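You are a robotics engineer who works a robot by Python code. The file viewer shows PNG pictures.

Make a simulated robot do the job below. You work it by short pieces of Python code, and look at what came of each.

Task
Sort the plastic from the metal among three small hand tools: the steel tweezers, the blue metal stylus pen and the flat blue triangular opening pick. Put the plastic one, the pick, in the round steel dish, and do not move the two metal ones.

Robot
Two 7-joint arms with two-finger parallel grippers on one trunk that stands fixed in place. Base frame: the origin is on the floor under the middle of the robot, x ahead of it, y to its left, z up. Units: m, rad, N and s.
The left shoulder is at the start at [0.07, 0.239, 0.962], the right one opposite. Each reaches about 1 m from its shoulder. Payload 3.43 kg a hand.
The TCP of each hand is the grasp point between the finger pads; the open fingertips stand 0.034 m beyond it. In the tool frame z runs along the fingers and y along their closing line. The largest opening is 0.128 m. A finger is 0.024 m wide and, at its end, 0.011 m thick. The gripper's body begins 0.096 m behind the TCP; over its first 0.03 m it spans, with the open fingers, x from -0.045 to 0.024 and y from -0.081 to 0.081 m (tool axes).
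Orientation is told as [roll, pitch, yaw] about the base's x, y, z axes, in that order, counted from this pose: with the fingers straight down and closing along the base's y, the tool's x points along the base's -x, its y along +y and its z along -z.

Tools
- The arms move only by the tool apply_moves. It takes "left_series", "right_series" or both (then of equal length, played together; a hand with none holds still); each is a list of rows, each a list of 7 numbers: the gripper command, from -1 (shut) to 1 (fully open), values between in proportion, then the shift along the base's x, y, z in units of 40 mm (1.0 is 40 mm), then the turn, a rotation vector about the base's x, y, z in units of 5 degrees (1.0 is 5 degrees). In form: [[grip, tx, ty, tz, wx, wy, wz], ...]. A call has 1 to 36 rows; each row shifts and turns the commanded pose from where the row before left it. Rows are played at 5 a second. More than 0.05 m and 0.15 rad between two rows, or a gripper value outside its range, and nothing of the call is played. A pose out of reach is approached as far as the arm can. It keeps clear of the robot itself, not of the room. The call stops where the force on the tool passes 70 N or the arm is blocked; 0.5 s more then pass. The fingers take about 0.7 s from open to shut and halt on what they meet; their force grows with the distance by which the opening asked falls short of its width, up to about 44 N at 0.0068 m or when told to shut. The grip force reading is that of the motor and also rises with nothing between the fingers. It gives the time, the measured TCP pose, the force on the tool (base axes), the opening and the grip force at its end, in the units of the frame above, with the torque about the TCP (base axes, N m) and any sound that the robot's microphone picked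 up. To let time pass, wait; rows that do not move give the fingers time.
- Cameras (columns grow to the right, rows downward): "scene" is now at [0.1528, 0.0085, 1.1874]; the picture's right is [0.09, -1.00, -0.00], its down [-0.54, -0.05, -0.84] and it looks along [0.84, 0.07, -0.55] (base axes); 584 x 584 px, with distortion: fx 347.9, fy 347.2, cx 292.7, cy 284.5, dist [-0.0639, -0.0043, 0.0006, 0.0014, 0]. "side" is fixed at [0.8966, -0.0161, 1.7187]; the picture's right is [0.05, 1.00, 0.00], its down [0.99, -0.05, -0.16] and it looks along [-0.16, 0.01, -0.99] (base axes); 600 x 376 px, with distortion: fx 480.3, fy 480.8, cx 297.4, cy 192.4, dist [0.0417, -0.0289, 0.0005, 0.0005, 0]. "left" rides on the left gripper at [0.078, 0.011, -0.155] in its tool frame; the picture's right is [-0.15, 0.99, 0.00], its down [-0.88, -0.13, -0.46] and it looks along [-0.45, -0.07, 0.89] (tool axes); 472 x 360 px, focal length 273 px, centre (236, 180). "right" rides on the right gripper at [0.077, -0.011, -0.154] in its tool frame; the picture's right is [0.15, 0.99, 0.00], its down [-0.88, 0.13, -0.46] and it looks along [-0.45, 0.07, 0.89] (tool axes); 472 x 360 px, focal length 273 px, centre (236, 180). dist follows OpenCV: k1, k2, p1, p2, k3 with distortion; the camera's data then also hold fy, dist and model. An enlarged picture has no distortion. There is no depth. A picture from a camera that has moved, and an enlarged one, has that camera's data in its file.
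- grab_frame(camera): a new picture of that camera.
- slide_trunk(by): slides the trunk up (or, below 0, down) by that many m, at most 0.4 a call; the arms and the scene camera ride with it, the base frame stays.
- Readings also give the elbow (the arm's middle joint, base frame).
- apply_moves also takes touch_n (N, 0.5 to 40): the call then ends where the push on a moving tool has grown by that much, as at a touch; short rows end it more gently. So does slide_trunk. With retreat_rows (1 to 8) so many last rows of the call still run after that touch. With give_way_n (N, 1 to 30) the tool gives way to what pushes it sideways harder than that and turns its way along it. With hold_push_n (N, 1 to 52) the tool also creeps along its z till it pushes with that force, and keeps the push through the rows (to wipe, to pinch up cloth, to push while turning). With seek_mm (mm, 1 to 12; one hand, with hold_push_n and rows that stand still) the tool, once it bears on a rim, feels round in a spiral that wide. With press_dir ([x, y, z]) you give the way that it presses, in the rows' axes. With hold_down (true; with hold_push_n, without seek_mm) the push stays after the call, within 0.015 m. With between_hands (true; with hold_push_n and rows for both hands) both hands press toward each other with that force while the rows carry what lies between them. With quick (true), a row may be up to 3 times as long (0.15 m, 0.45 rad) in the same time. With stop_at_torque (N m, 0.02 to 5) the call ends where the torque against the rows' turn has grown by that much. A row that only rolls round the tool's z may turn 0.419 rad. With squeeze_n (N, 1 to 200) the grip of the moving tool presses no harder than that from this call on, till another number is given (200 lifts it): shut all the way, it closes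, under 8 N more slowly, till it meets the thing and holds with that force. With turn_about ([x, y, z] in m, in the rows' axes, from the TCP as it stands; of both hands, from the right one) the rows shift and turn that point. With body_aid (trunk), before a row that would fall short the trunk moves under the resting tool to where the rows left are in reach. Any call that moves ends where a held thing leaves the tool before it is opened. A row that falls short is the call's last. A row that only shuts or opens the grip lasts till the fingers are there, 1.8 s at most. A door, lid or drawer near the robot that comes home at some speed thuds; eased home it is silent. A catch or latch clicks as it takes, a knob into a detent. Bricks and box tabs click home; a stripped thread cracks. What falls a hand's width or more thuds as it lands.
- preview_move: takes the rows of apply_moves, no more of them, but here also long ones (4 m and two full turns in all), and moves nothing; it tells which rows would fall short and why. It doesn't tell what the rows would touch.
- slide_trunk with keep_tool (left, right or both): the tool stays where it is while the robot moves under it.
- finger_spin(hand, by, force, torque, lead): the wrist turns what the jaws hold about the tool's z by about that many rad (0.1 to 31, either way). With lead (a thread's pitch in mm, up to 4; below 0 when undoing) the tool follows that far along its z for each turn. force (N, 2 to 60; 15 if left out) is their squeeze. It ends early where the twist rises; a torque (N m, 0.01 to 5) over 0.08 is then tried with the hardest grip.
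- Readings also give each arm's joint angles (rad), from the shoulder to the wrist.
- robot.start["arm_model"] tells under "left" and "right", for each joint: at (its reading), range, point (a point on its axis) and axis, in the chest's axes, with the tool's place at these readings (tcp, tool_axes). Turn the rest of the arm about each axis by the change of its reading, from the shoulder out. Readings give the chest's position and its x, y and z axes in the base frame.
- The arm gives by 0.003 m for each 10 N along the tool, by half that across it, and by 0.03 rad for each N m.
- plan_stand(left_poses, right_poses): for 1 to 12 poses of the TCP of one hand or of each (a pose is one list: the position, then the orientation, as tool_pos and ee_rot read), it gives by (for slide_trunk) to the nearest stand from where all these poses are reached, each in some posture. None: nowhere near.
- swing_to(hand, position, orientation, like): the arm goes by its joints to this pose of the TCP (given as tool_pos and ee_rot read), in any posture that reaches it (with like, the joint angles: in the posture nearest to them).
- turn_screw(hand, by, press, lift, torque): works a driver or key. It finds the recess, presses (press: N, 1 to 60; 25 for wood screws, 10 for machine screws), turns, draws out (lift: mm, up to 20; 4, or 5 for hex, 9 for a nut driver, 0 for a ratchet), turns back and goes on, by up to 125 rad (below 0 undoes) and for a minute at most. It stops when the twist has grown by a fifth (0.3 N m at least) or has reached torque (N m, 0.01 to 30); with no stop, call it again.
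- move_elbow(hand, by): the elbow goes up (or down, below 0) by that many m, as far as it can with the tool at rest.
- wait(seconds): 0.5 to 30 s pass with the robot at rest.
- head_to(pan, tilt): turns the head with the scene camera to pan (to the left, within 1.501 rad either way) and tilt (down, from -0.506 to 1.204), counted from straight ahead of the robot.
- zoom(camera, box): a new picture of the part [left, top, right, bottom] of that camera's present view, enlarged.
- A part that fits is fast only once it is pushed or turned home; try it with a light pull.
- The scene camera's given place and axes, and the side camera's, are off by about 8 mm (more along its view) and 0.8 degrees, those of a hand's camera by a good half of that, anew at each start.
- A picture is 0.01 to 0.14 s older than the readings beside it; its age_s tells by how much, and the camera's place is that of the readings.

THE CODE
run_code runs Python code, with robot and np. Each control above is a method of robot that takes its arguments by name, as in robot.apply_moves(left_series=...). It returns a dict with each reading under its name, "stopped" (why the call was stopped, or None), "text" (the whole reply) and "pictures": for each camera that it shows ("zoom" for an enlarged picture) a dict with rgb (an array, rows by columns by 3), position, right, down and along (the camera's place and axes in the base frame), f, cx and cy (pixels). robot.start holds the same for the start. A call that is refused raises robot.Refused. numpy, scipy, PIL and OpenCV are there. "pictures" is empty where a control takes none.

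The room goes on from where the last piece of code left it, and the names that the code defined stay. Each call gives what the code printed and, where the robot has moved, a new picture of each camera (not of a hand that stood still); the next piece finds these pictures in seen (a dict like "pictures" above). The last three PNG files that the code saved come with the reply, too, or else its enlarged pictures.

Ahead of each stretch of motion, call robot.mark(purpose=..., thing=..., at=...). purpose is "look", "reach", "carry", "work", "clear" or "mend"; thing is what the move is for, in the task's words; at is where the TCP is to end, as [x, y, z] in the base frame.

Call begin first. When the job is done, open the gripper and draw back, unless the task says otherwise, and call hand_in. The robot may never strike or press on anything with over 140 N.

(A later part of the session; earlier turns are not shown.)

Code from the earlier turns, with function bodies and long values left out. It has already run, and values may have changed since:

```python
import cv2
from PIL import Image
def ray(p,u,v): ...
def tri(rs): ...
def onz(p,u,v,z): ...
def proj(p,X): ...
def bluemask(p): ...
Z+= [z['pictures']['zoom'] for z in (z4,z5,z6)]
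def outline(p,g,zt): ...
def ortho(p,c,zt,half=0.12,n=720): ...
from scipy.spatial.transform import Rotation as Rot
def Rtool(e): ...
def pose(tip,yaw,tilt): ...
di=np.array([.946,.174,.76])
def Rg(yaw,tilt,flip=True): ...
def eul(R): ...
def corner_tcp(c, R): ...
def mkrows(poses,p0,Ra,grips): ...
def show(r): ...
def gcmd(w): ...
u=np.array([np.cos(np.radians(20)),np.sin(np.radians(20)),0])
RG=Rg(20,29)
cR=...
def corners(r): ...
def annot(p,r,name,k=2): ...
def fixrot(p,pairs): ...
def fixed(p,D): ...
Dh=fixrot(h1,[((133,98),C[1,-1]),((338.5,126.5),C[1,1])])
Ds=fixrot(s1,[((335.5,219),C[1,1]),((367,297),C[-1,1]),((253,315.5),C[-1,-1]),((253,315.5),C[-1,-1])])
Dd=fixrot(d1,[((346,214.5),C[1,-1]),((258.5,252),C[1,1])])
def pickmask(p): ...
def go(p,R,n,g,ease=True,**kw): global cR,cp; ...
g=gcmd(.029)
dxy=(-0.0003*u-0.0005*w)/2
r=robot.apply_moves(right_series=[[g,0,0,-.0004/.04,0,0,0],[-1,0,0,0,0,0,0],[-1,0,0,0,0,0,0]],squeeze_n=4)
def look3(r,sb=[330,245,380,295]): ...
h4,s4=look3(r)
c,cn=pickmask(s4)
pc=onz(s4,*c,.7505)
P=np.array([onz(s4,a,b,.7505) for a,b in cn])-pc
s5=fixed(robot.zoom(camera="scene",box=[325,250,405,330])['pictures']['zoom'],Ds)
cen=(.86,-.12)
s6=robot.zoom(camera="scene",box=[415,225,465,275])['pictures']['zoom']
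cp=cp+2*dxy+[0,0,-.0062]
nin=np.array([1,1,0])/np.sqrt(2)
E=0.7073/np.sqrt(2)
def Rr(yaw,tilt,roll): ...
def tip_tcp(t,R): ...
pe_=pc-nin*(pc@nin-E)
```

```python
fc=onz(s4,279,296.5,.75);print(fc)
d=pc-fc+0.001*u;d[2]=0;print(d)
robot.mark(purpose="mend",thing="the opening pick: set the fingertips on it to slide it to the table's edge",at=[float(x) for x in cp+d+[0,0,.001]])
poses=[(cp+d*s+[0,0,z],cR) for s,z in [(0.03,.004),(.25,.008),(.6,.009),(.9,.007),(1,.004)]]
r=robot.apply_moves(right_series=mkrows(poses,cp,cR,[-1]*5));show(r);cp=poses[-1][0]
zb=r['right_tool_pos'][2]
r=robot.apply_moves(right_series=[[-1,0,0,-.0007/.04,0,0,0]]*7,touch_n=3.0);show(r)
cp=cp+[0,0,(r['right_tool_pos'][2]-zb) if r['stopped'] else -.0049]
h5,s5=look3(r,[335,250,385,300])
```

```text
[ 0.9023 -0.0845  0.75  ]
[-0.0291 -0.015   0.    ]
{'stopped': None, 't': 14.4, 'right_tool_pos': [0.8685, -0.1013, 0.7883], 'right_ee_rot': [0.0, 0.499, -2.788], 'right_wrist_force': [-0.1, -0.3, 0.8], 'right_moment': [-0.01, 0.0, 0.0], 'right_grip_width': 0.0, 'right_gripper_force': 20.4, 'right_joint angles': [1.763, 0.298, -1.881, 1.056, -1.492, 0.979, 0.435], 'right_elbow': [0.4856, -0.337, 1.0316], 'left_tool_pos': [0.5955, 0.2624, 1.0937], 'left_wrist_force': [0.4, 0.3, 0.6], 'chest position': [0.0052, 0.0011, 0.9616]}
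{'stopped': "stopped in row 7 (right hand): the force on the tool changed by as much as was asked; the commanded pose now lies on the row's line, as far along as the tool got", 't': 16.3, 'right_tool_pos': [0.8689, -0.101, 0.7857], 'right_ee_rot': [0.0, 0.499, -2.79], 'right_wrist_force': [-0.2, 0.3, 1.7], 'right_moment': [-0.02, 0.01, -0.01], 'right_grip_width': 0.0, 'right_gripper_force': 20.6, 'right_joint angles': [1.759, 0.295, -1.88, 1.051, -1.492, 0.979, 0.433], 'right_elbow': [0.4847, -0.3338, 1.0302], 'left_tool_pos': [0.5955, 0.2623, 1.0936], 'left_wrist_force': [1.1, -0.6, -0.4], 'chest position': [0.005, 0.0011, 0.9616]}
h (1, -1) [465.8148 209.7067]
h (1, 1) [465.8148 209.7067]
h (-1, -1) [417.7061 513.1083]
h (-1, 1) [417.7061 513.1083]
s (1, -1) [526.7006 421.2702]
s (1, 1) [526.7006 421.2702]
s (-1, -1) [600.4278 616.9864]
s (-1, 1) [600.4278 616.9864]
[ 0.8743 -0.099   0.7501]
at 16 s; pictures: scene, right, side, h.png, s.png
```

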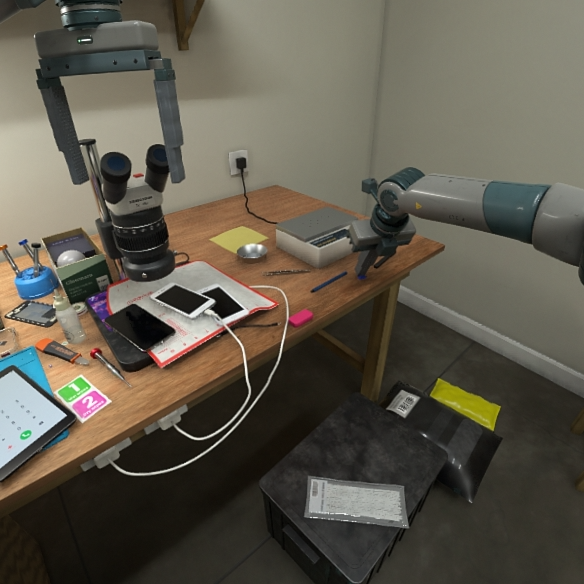

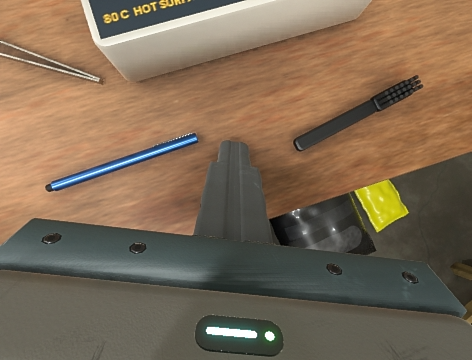

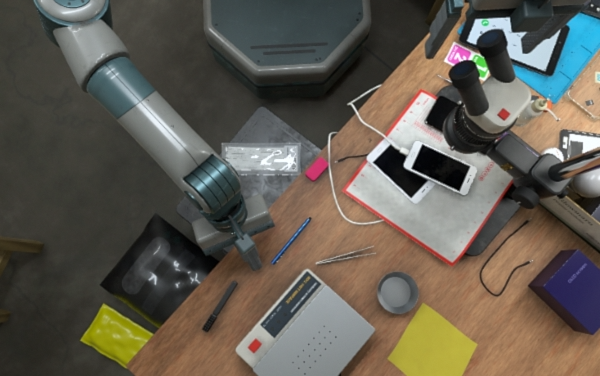

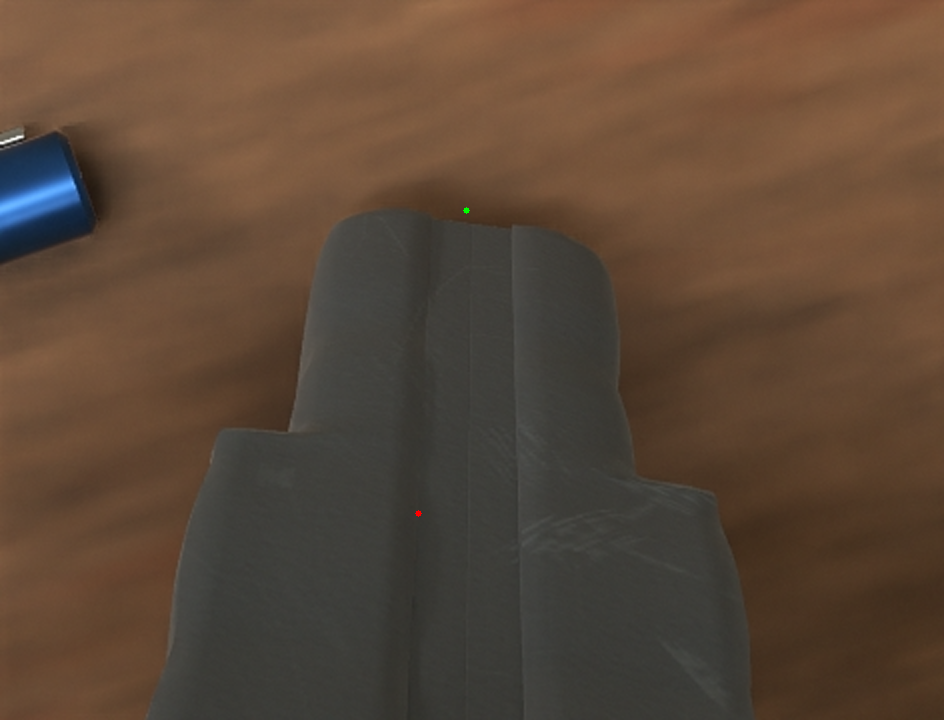

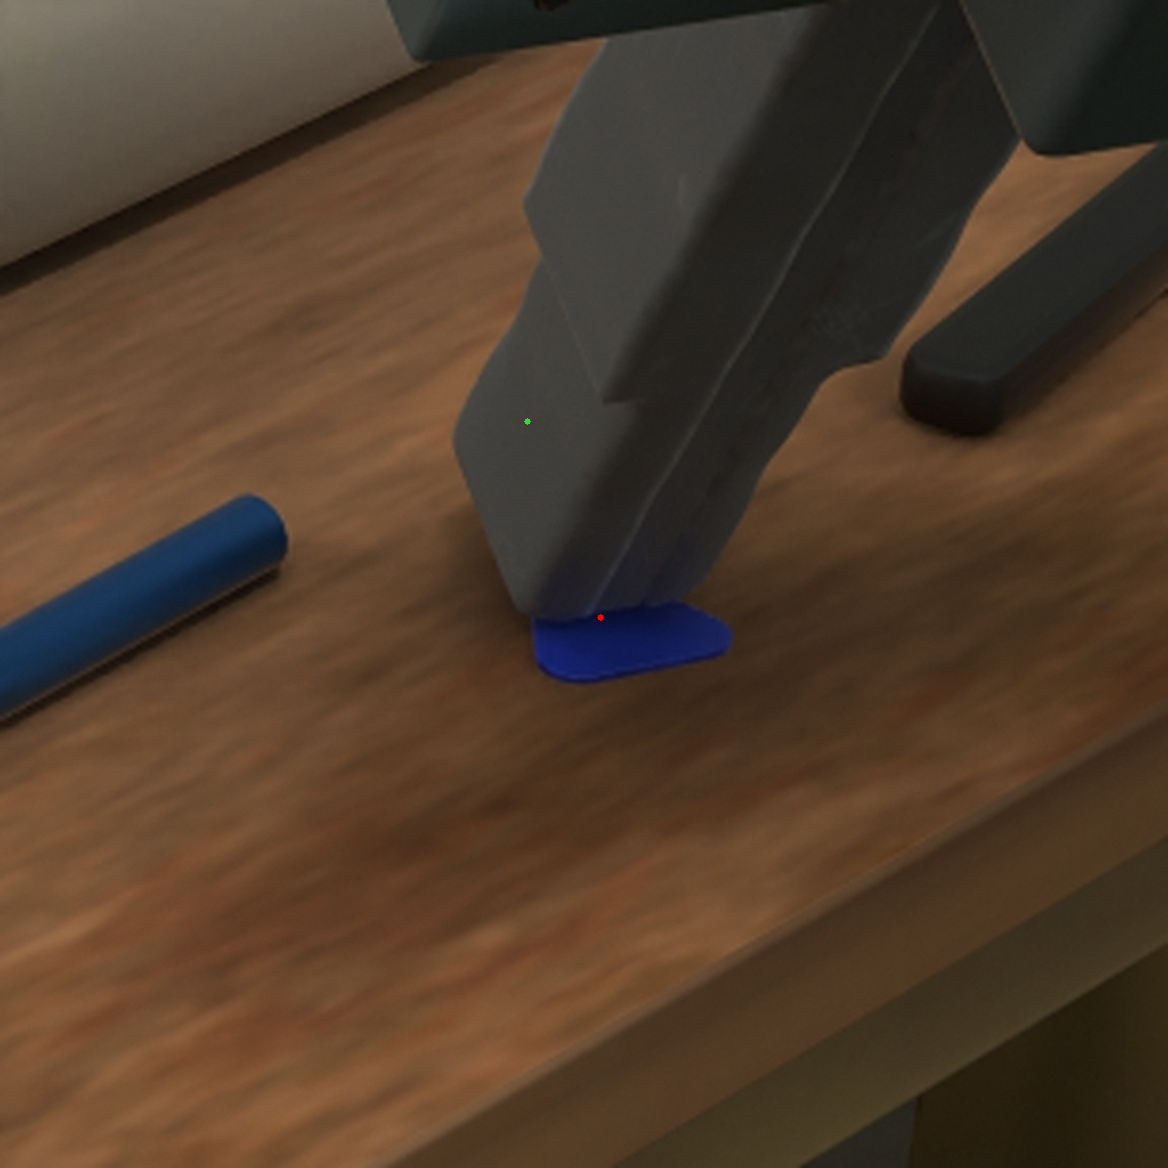

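```python
robot.mark(purpose="work",thing="the opening pick: slide it to the table's edge",at=[float(x) for x in cp-nin*.042])
steps=[.002,.004,.005,.005,.005,.005,.003,.001]
rows=[[-1,float(-nin[0]*s/.04),float(-nin[1]*s/.04),0,0,0,0] for s in steps]
r=robot.apply_moves(right_series=rows,hold_push_n=3,press_dir=[0,0,-1]);show(r);print(r['text'][-300:])
cp=cp-nin*sum(steps)
h6,s6=look3(r,[340,258,390,308])
Image.fromarray(ortho(s6,(.845,-.125),.75,.035,700)).save('o.png')
```

```text
{'stopped': None, 't': 18.2, 'right_tool_pos': [0.847, -0.1219, 0.7872], 'right_ee_rot': [-0.001, 0.505, -2.791], 'right_wrist_force': [0.1, 0.5, 3.8], 'right_moment': [0.03, -0.06, 0.01], 'right_grip_width': 0.0, 'right_gripper_force': 20.8, 'right_joint angles': [1.784, 0.379, -1.899, 1.194, -1.532, 0.96, 0.503], 'right_elbow': [0.4724, -0.3697, 1.0401], 'left_tool_pos': [0.5953, 0.2623, 1.0937], 'left_wrist_force': [-0.1, 0.2, 1.3], 'chest position': [0.0048, 0.0011, 0.9616]}

right_elbow: [0.4724, -0.3697, 1.0401]
right joints allow a turn about the tool's z of: [2.443, -3.491]
trunk travel left (down, up): [-0.442, 0.498]
chest position: [0.0048, 0.0011, 0.9616]
chest axes: [[1.0, 0.0, -0.0044], [0.0, 1.0, -0.0006], [0.0044, 0.0006, 1.0]]
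head pan, tilt: [0.089, 0.572]
h (1, -1) [446.0787 210.543 ]
h (1, 1) [446.0787 210.543 ]
h (-1, -1) [398.0828 518.5799]
h (-1, 1) [398.0828 518.5799]
s (1, -1) [633.8682 339.6787]
s (1, 1) [633.8682 339.6787]
s (-1, -1) [711.5748 541.9407]
s (-1, 1) [711.5748 541.9407]
[ 0.8526 -0.1198  0.7516]
at 18 s; pictures: scene, right, side, h.png, s.png, o.png
```

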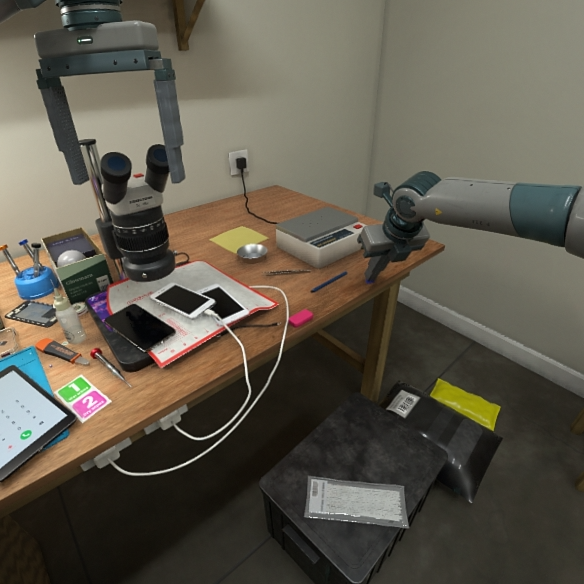

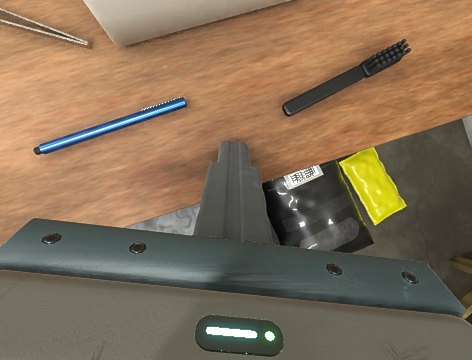

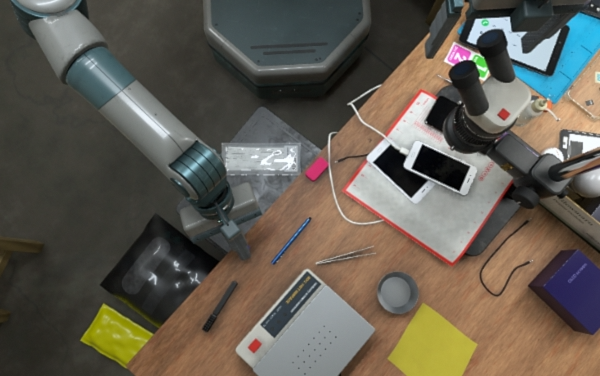

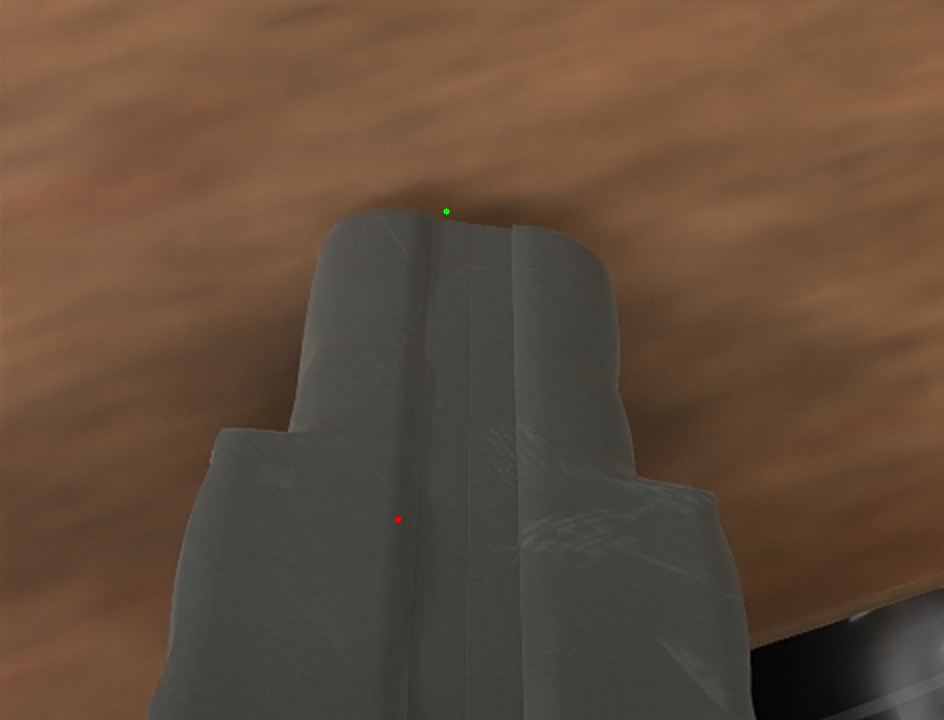

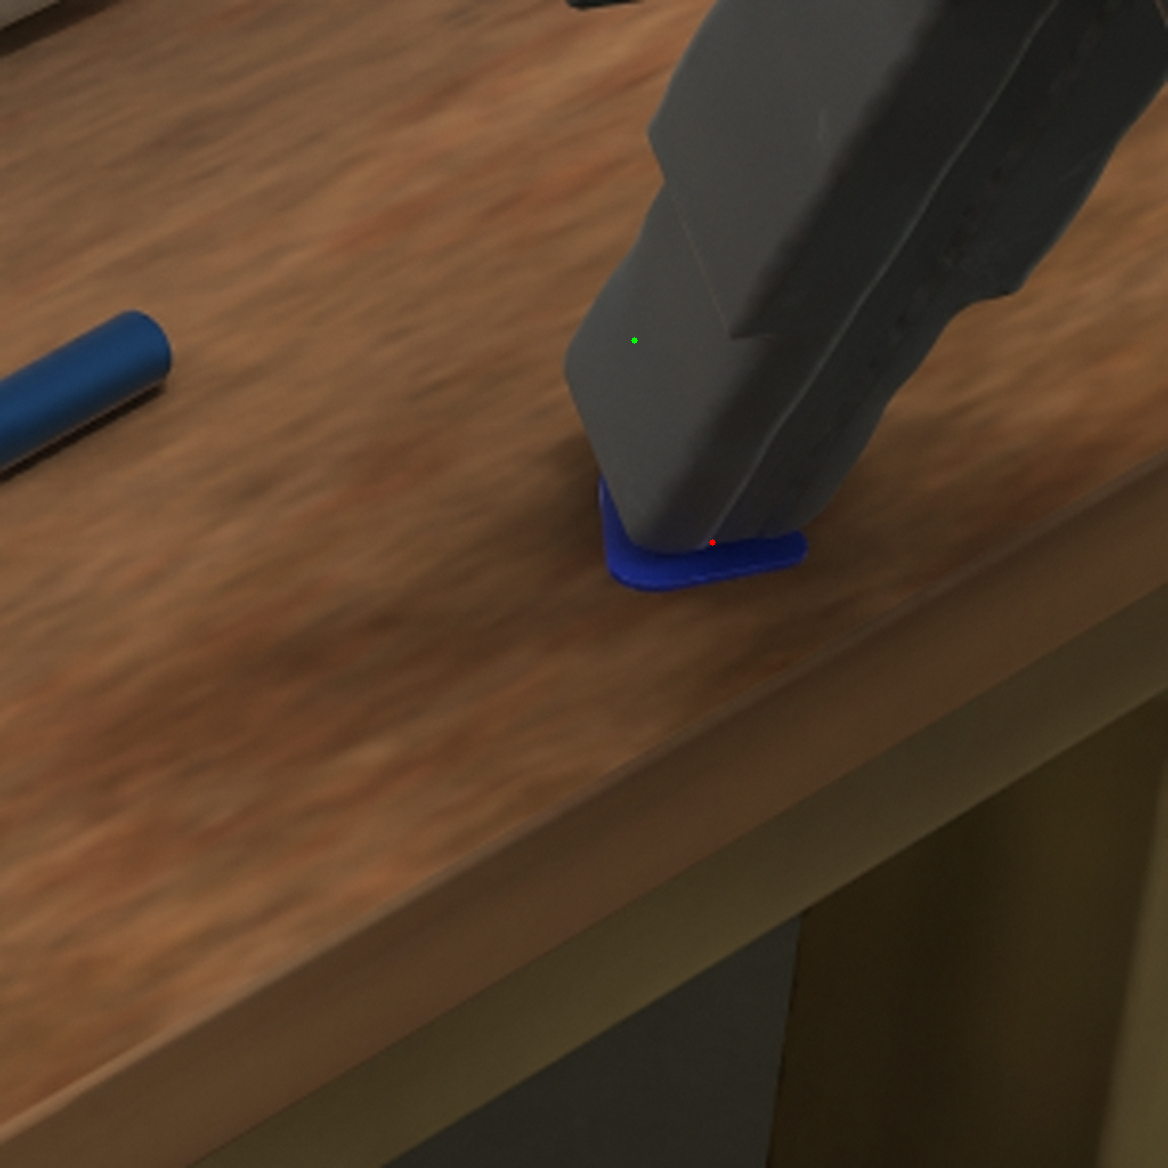

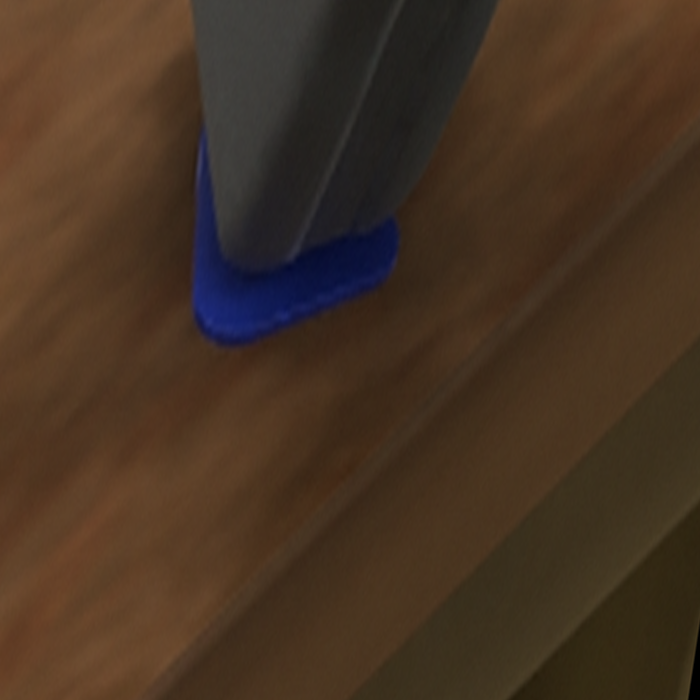

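```python
d=0.0085*np.array([np.cos(np.radians(33)),np.sin(np.radians(33)),0])
robot.mark(purpose="mend",thing="the opening pick: move the fingertips to its inner half",at=[float(x) for x in cp+d])
poses=[(cp+d*s+[0,0,z],cR) for s,z in [(0,.0035),(.3,.005),(1,.004),(1,.0012),(1,.0002)]]
r=robot.apply_moves(right_series=mkrows(poses,cp,cR,[-1]*5));show(r);cp=poses[-1][0]
sa=fixed(robot.zoom(camera="scene",box=[345,258,395,308])['pictures']['zoom'],Ds)
robot.mark(purpose="work",thing="the opening pick: slide it to the table's edge",at=[float(x) for x in cp-nin*.019])
steps=[.001,.002,.003,.003,.003,.002]
rows=[[-1,float(-nin[0]*s/.04),float(-nin[1]*s/.04),0,0,0,0] for s in steps]
r=robot.apply_moves(right_series=rows,hold_push_n=3,press_dir=[0,0,-1]);show(r)
cp=cp-nin*sum(steps)
s7=fixed(robot.zoom(camera="scene",box=[345,258,395,308])['pictures']['zoom'],Ds);annot(s7,r,'s')
Image.fromarray(np.hstack([ortho(q,(.845,-.125),.75,.035,700) for q in (s7,sa)])).save('o.png')
```

```text
{'stopped': None, 't': 19.3, 'right_tool_pos': [0.8559, -0.1168, 0.7874], 'right_ee_rot': [-0.001, 0.502, -2.793], 'right_wrist_force': [0.2, -0.5, 1.2], 'right_moment': [0.0, -0.03, -0.01], 'right_grip_width': 0.0, 'right_gripper_force': 20.3, 'right_joint angles': [1.775, 0.356, -1.89, 1.148, -1.52, 0.969, 0.476], 'right_elbow': [0.4774, -0.3591, 1.0342], 'left_tool_pos': [0.5955, 0.2624, 1.0937], 'left_wrist_force': [-0.6, -0.3, 0.3], 'chest position': [0.0052, 0.001, 0.9616]}
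{'stopped': None, 't': 21.0, 'right_tool_pos': [0.8455, -0.126, 0.786], 'right_ee_rot': [0.001, 0.505, -2.792], 'right_wrist_force': [2.2, 1.0, 2.5], 'right_moment': [-0.01, 0.01, 0.06], 'right_grip_width': 0.0, 'right_gripper_force': 20.9, 'right_joint angles': [1.785, 0.393, -1.897, 1.211, -1.538, 0.962, 0.506], 'right_elbow': [0.4733, -0.3767, 1.0369], 'left_tool_pos': [0.5953, 0.2622, 1.0938], 'left_wrist_force': [0.8, -0.6, 0.3], 'chest position': [0.0048, 0.001, 0.9616]}
s (1, -1) [557.7169 360.3301]
s (1, 1) [557.7169 360.3301]
s (-1, -1) [635.7091 562.6811]
s (-1, 1) [635.7091 562.6811]
at 21 s; pictures: scene, right, side, s.png, o.png
```

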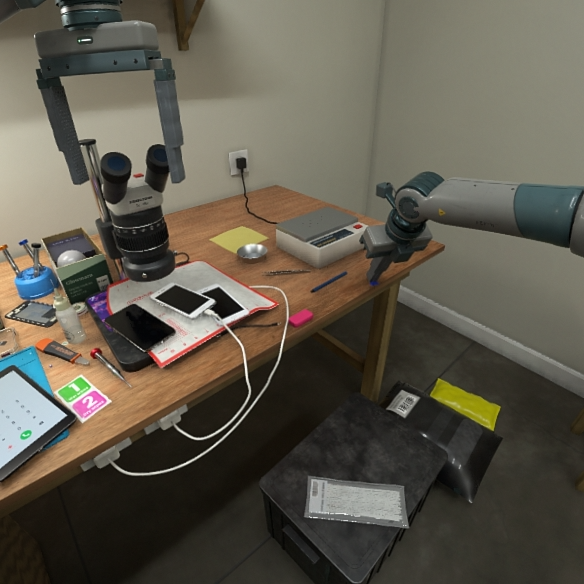

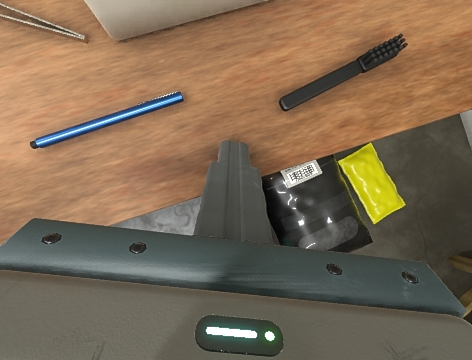

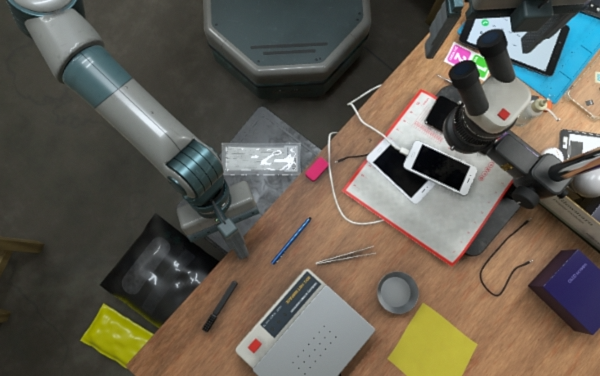

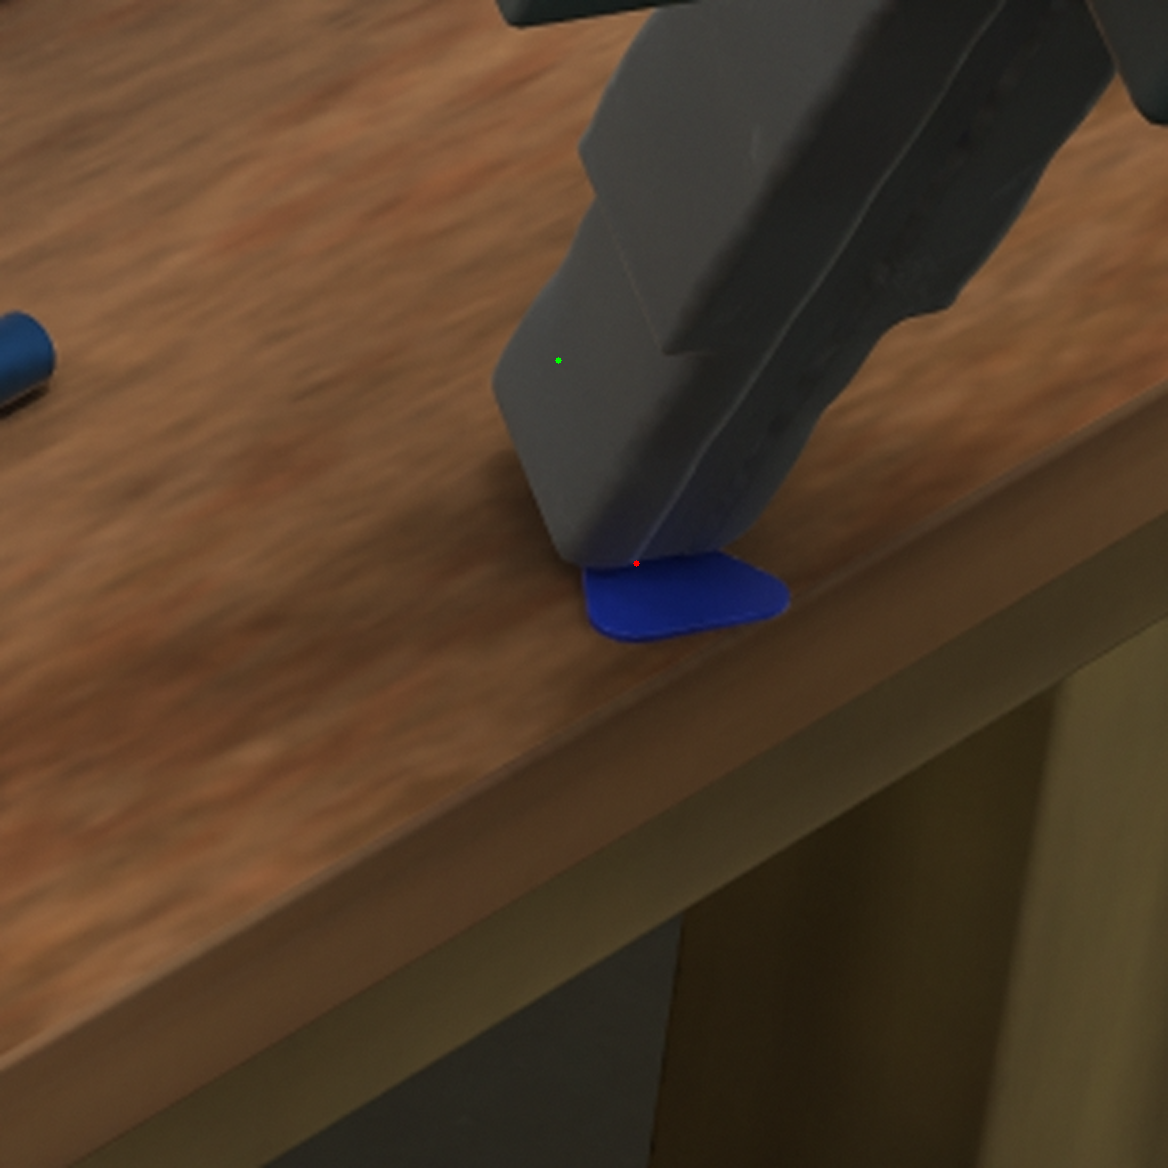

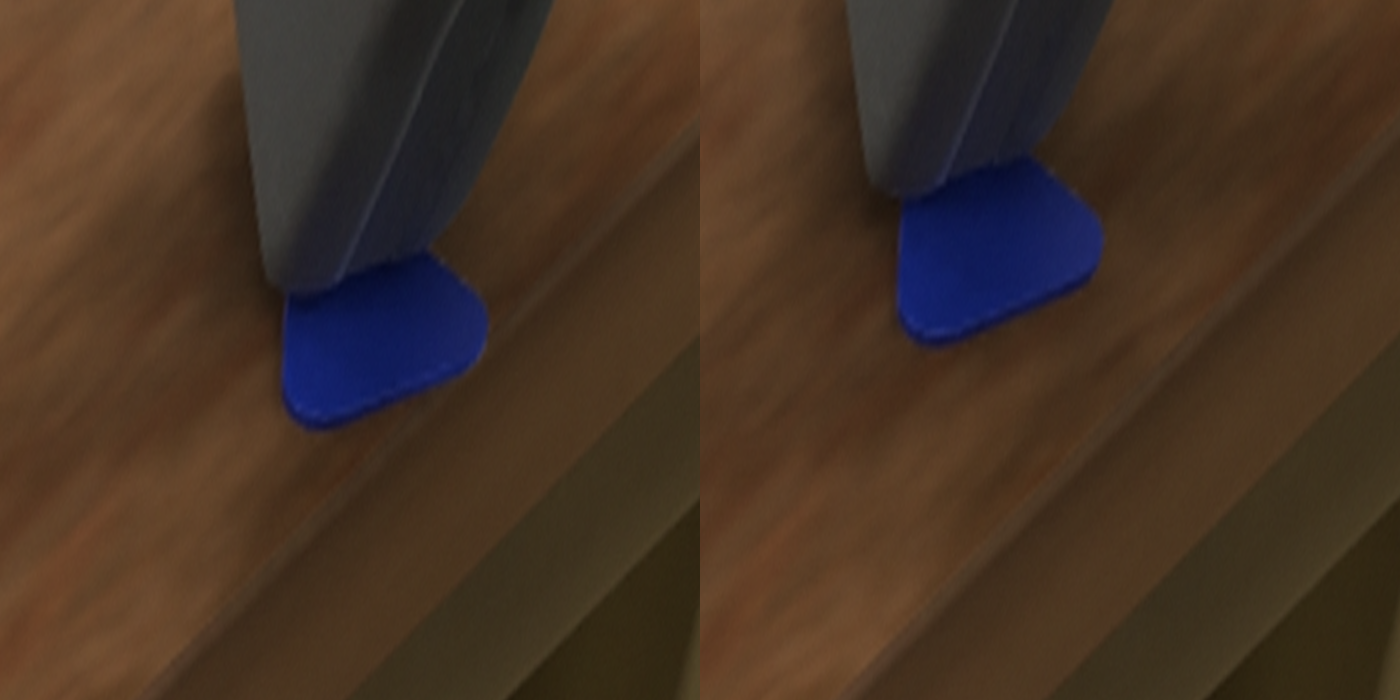

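```python
steps=[.0015,.0015,.0015,.001]
rows=[[-1,float(-nin[0]*s/.04),float(-nin[1]*s/.04),0,0,0,0] for s in steps]
r=robot.apply_moves(right_series=rows,hold_push_n=3,press_dir=[0,0,-1]);show(r)
cp=cp-nin*sum(steps)
s8=fixed(robot.zoom(camera="scene",box=[350,260,400,310])['pictures']['zoom'],Ds);annot(s8,r,'s')
Image.fromarray(ortho(s8,(.845,-.125),.75,.035,700)).save('o.png');print(cp)
```

```text
{'stopped': None, 't': 22.3, 'right_tool_pos': [0.8419, -0.1325, 0.7859], 'right_ee_rot': [0.001, 0.504, -2.794], 'right_wrist_force': [0.7, 1.3, 3.0], 'right_moment': [0.07, -0.02, -0.01], 'right_grip_width': 0.0, 'right_gripper_force': 20.7, 'right_joint angles': [1.791, 0.408, -1.899, 1.234, -1.545, 0.96, 0.517], 'right_elbow': [0.4671, -0.3819, 1.0426], 'left_tool_pos': [0.5953, 0.2623, 1.0938], 'left_wrist_force': [0.0, -0.2, -0.1], 'chest position': [0.0048, 0.001, 0.9616]}
s (1, -1) [510.8316 335.4487]
s (1, 1) [510.8316 335.4487]
s (-1, -1) [589.7639 538.9077]
s (-1, 1) [589.7639 538.9077]
[ 0.8417 -0.1315  0.7869]
at 22 s; pictures: scene, right, side, s.png, o.png
```

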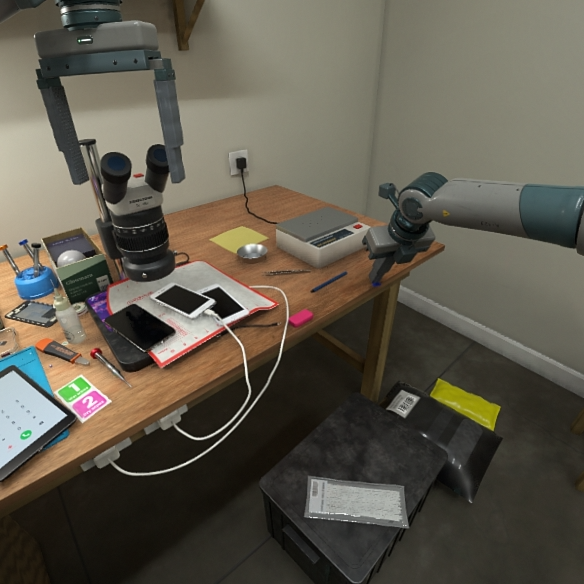

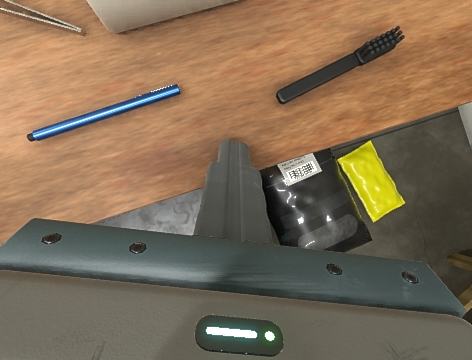

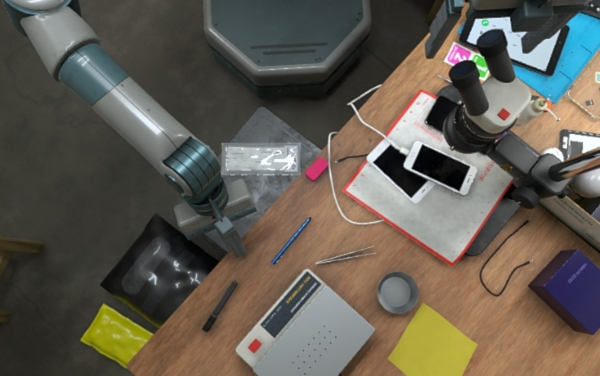

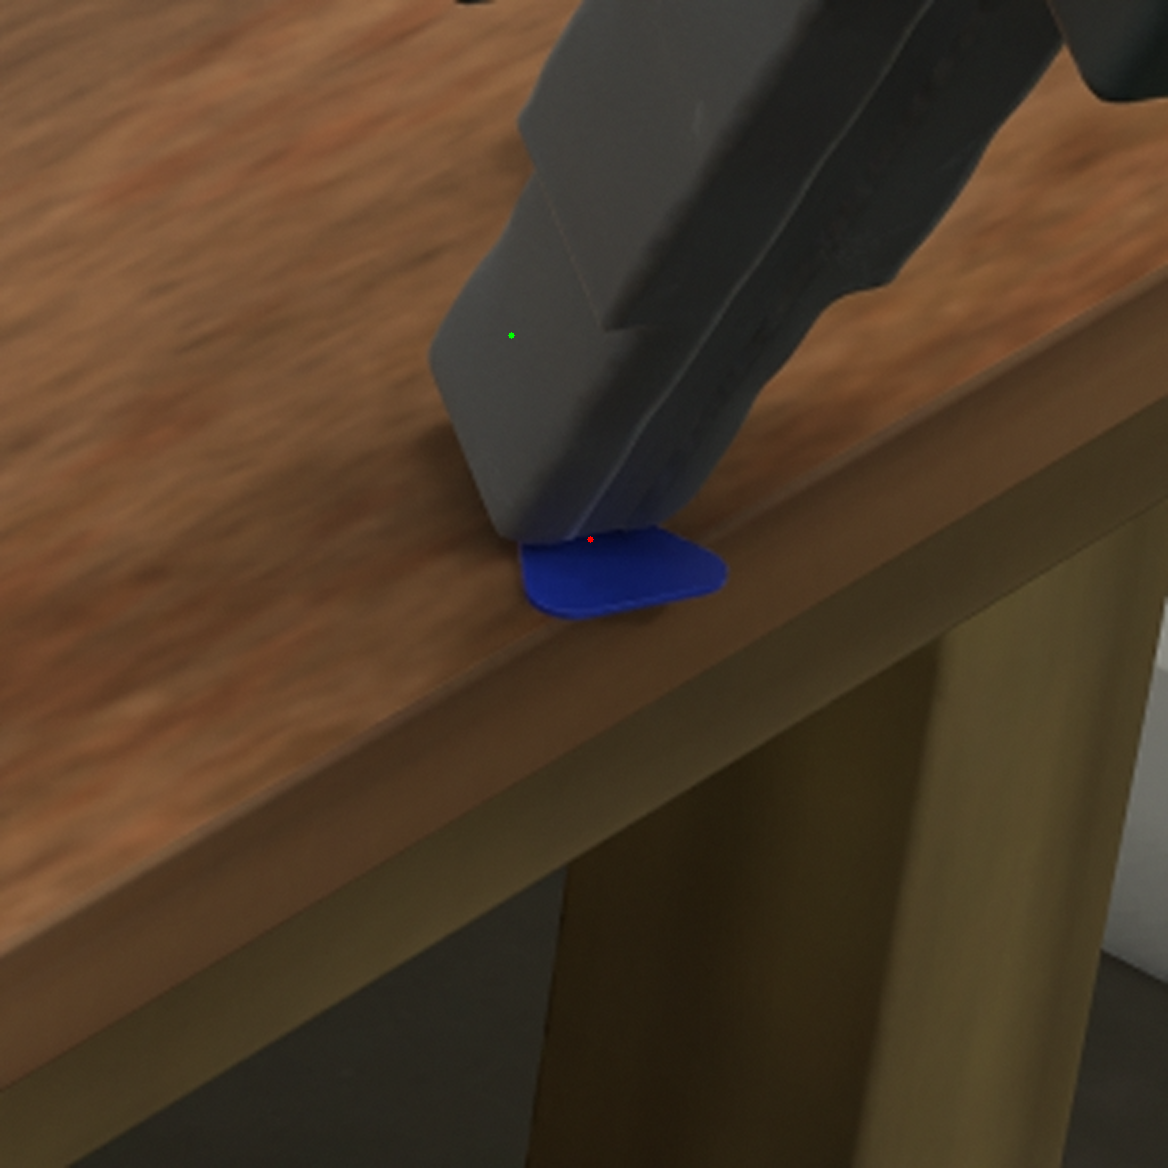

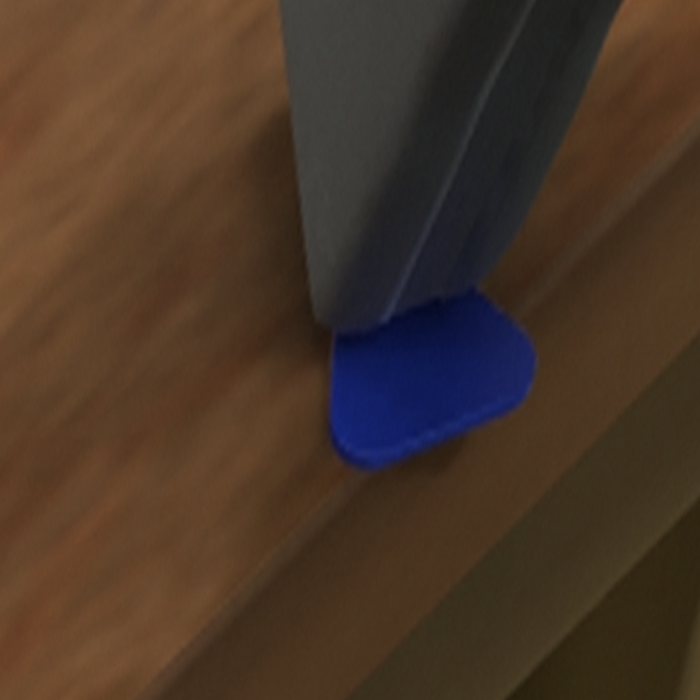

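```python
E=0.7066/np.sqrt(2)
def fingerpts(p,R,wd):
    return np.array([p+R@np.array([x,sy*y,z]) for x in (-.012,.012) for sy in (-1,1) for y in (wd/2,wd/2+.012) for z in (.034,.01)])
def bodypts(p,R):
    return np.array([p+R@np.array([x,y,z]) for x in (-.047,.024) for y in (-.081,0,.081) for z in (-.096,-.126,-.17)]+[p+R@np.array([.095,y,z]) for y in(-.03,.01) for z in (-.135,-.175)])
PE=np.array([.8400,-.1365,.7505]);PE=PE-nin*(PE@nin-E);print(PE)
RP=Rr(45,90,90)
poses=[(cp+nin*.0004+[0,0,.001],cR),(cp+nin*.0007+[0,0,.004],cR),(cp+nin*.0007+[0,0,.012],cR)];grips=[-1]*3
t0=poses[-1][0]+.034*cR[:,2];t3=PE-nin*.016
b=[t0,t0+[0,0,.03]-nin*.01,t3-nin*.035+[0,0,.025],t3]
N=18;ts=np.arange(1,N+1);v=np.minimum(np.minimum(ts,N+1-ts)/4,1.0);ss=np.cumsum(v)/v.sum()
def bez(b,s): return (1-s)**3*b[0]+3*s*(1-s)**2*b[1]+3*s*s*(1-s)*b[2]+s**3*b[3]
for s in ss:
    R=Rr(20+25*s,29+61*s,90*s);p=tip_tcp(bez(b,s),R);wd=0 if s<.4 else .018
    poses.append((p,R));grips.append(gcmd(wd))
    Q=np.vstack([fingerpts(p,R,wd),bodypts(p,R)])
    print(round(s,2),round(np.min(np.maximum(Q[:,2]-.751,(E-.007)-Q@nin)),4),end='; ')
rows=mkrows(poses,cp,cR,grips);print(np.max(np.linalg.norm(np.array(rows)[:,4:],axis=1))*5)
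pv=robot.preview_move(right_series=rows);print(pv['text'])
ok=all(np.min(np.maximum(Q[:,2]-.751,(E-.007)-Q@nin))>.007 for Q in [np.vstack([fingerpts(p,R,.018),bodypts(p,R)]) for p,R in poses[3:]])
if ok and 'every row is in reach' in pv['text']:
    robot.mark(purpose="reach",thing="the opening pick's overhanging corner",at=[float(x) for x in tip_tcp(PE-nin*.001,RP)])
    r=robot.apply_moves(right_series=rows);show(r);cp,cR=poses[-1]
    h9,s9=look3(r,[355,265,405,315])
    d9=fixed(robot.zoom(camera="side",box=[205,212,265,272])['pictures']['zoom'],Dd);annot(d9,r,'d')
```

```text
[ 0.8416 -0.1349  0.7505]
0.02 0.0135; 0.05 0.0154; 0.1 0.0177; 0.17 0.0197; 0.23 0.0204; 0.3 0.0202; 0.37 0.0191; 0.43 0.0184; 0.5 0.0167; 0.57 0.0188; 0.63 0.021; 0.7 0.0217; 0.77 0.0201; 0.83 0.0173; 0.9 0.0155; 0.95 0.0129; 0.98 0.0104; 1.0 0.009; 7.243386473769152
every row is in reach
{'stopped': None, 't': 27.6, 'right_tool_pos': [0.8048, -0.1703, 0.7497], 'right_ee_rot': [-1.571, -0.003, 2.361], 'right_wrist_force': [-0.3, 0.4, -0.3], 'right_moment': [0.05, 0.02, -0.01], 'right_grip_width': 0.0182, 'right_gripper_force': 0.0, 'right_joint angles': [1.122, 0.798, -1.421, 1.485, -2.309, -0.222, 2.004], 'right_elbow': [0.3646, -0.5242, 0.828], 'left_tool_pos': [0.595, 0.2611, 1.0933], 'left_wrist_force': [-0.6, 0.3, 0.3], 'chest position': [0.0052, 0.0007, 0.962]}
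h (1, -1) [303.4004 174.3952]
h (1, 1) [559.5371 210.8604]
h (-1, -1) [262.9097 482.8333]
h (-1, 1) [506.0479 515.0605]
s (1, -1) [736.2535 424.6019]
s (1, 1) [708.4175 577.4807]
s (-1, -1) [586.1098 510.1988]
s (-1, 1) [559.6813 664.5582]
[ 0.8202 -0.1377  0.7497]
d (1, -1) [478.8525 375.6972]
d (1, 1) [495.6122 381.5942]
d (-1, -1) [582.1377 262.2353]
d (-1, 1) [596.9486 270.2046]
at 28 s; pictures: scene, right, side, h.png, s.png, d.png
```

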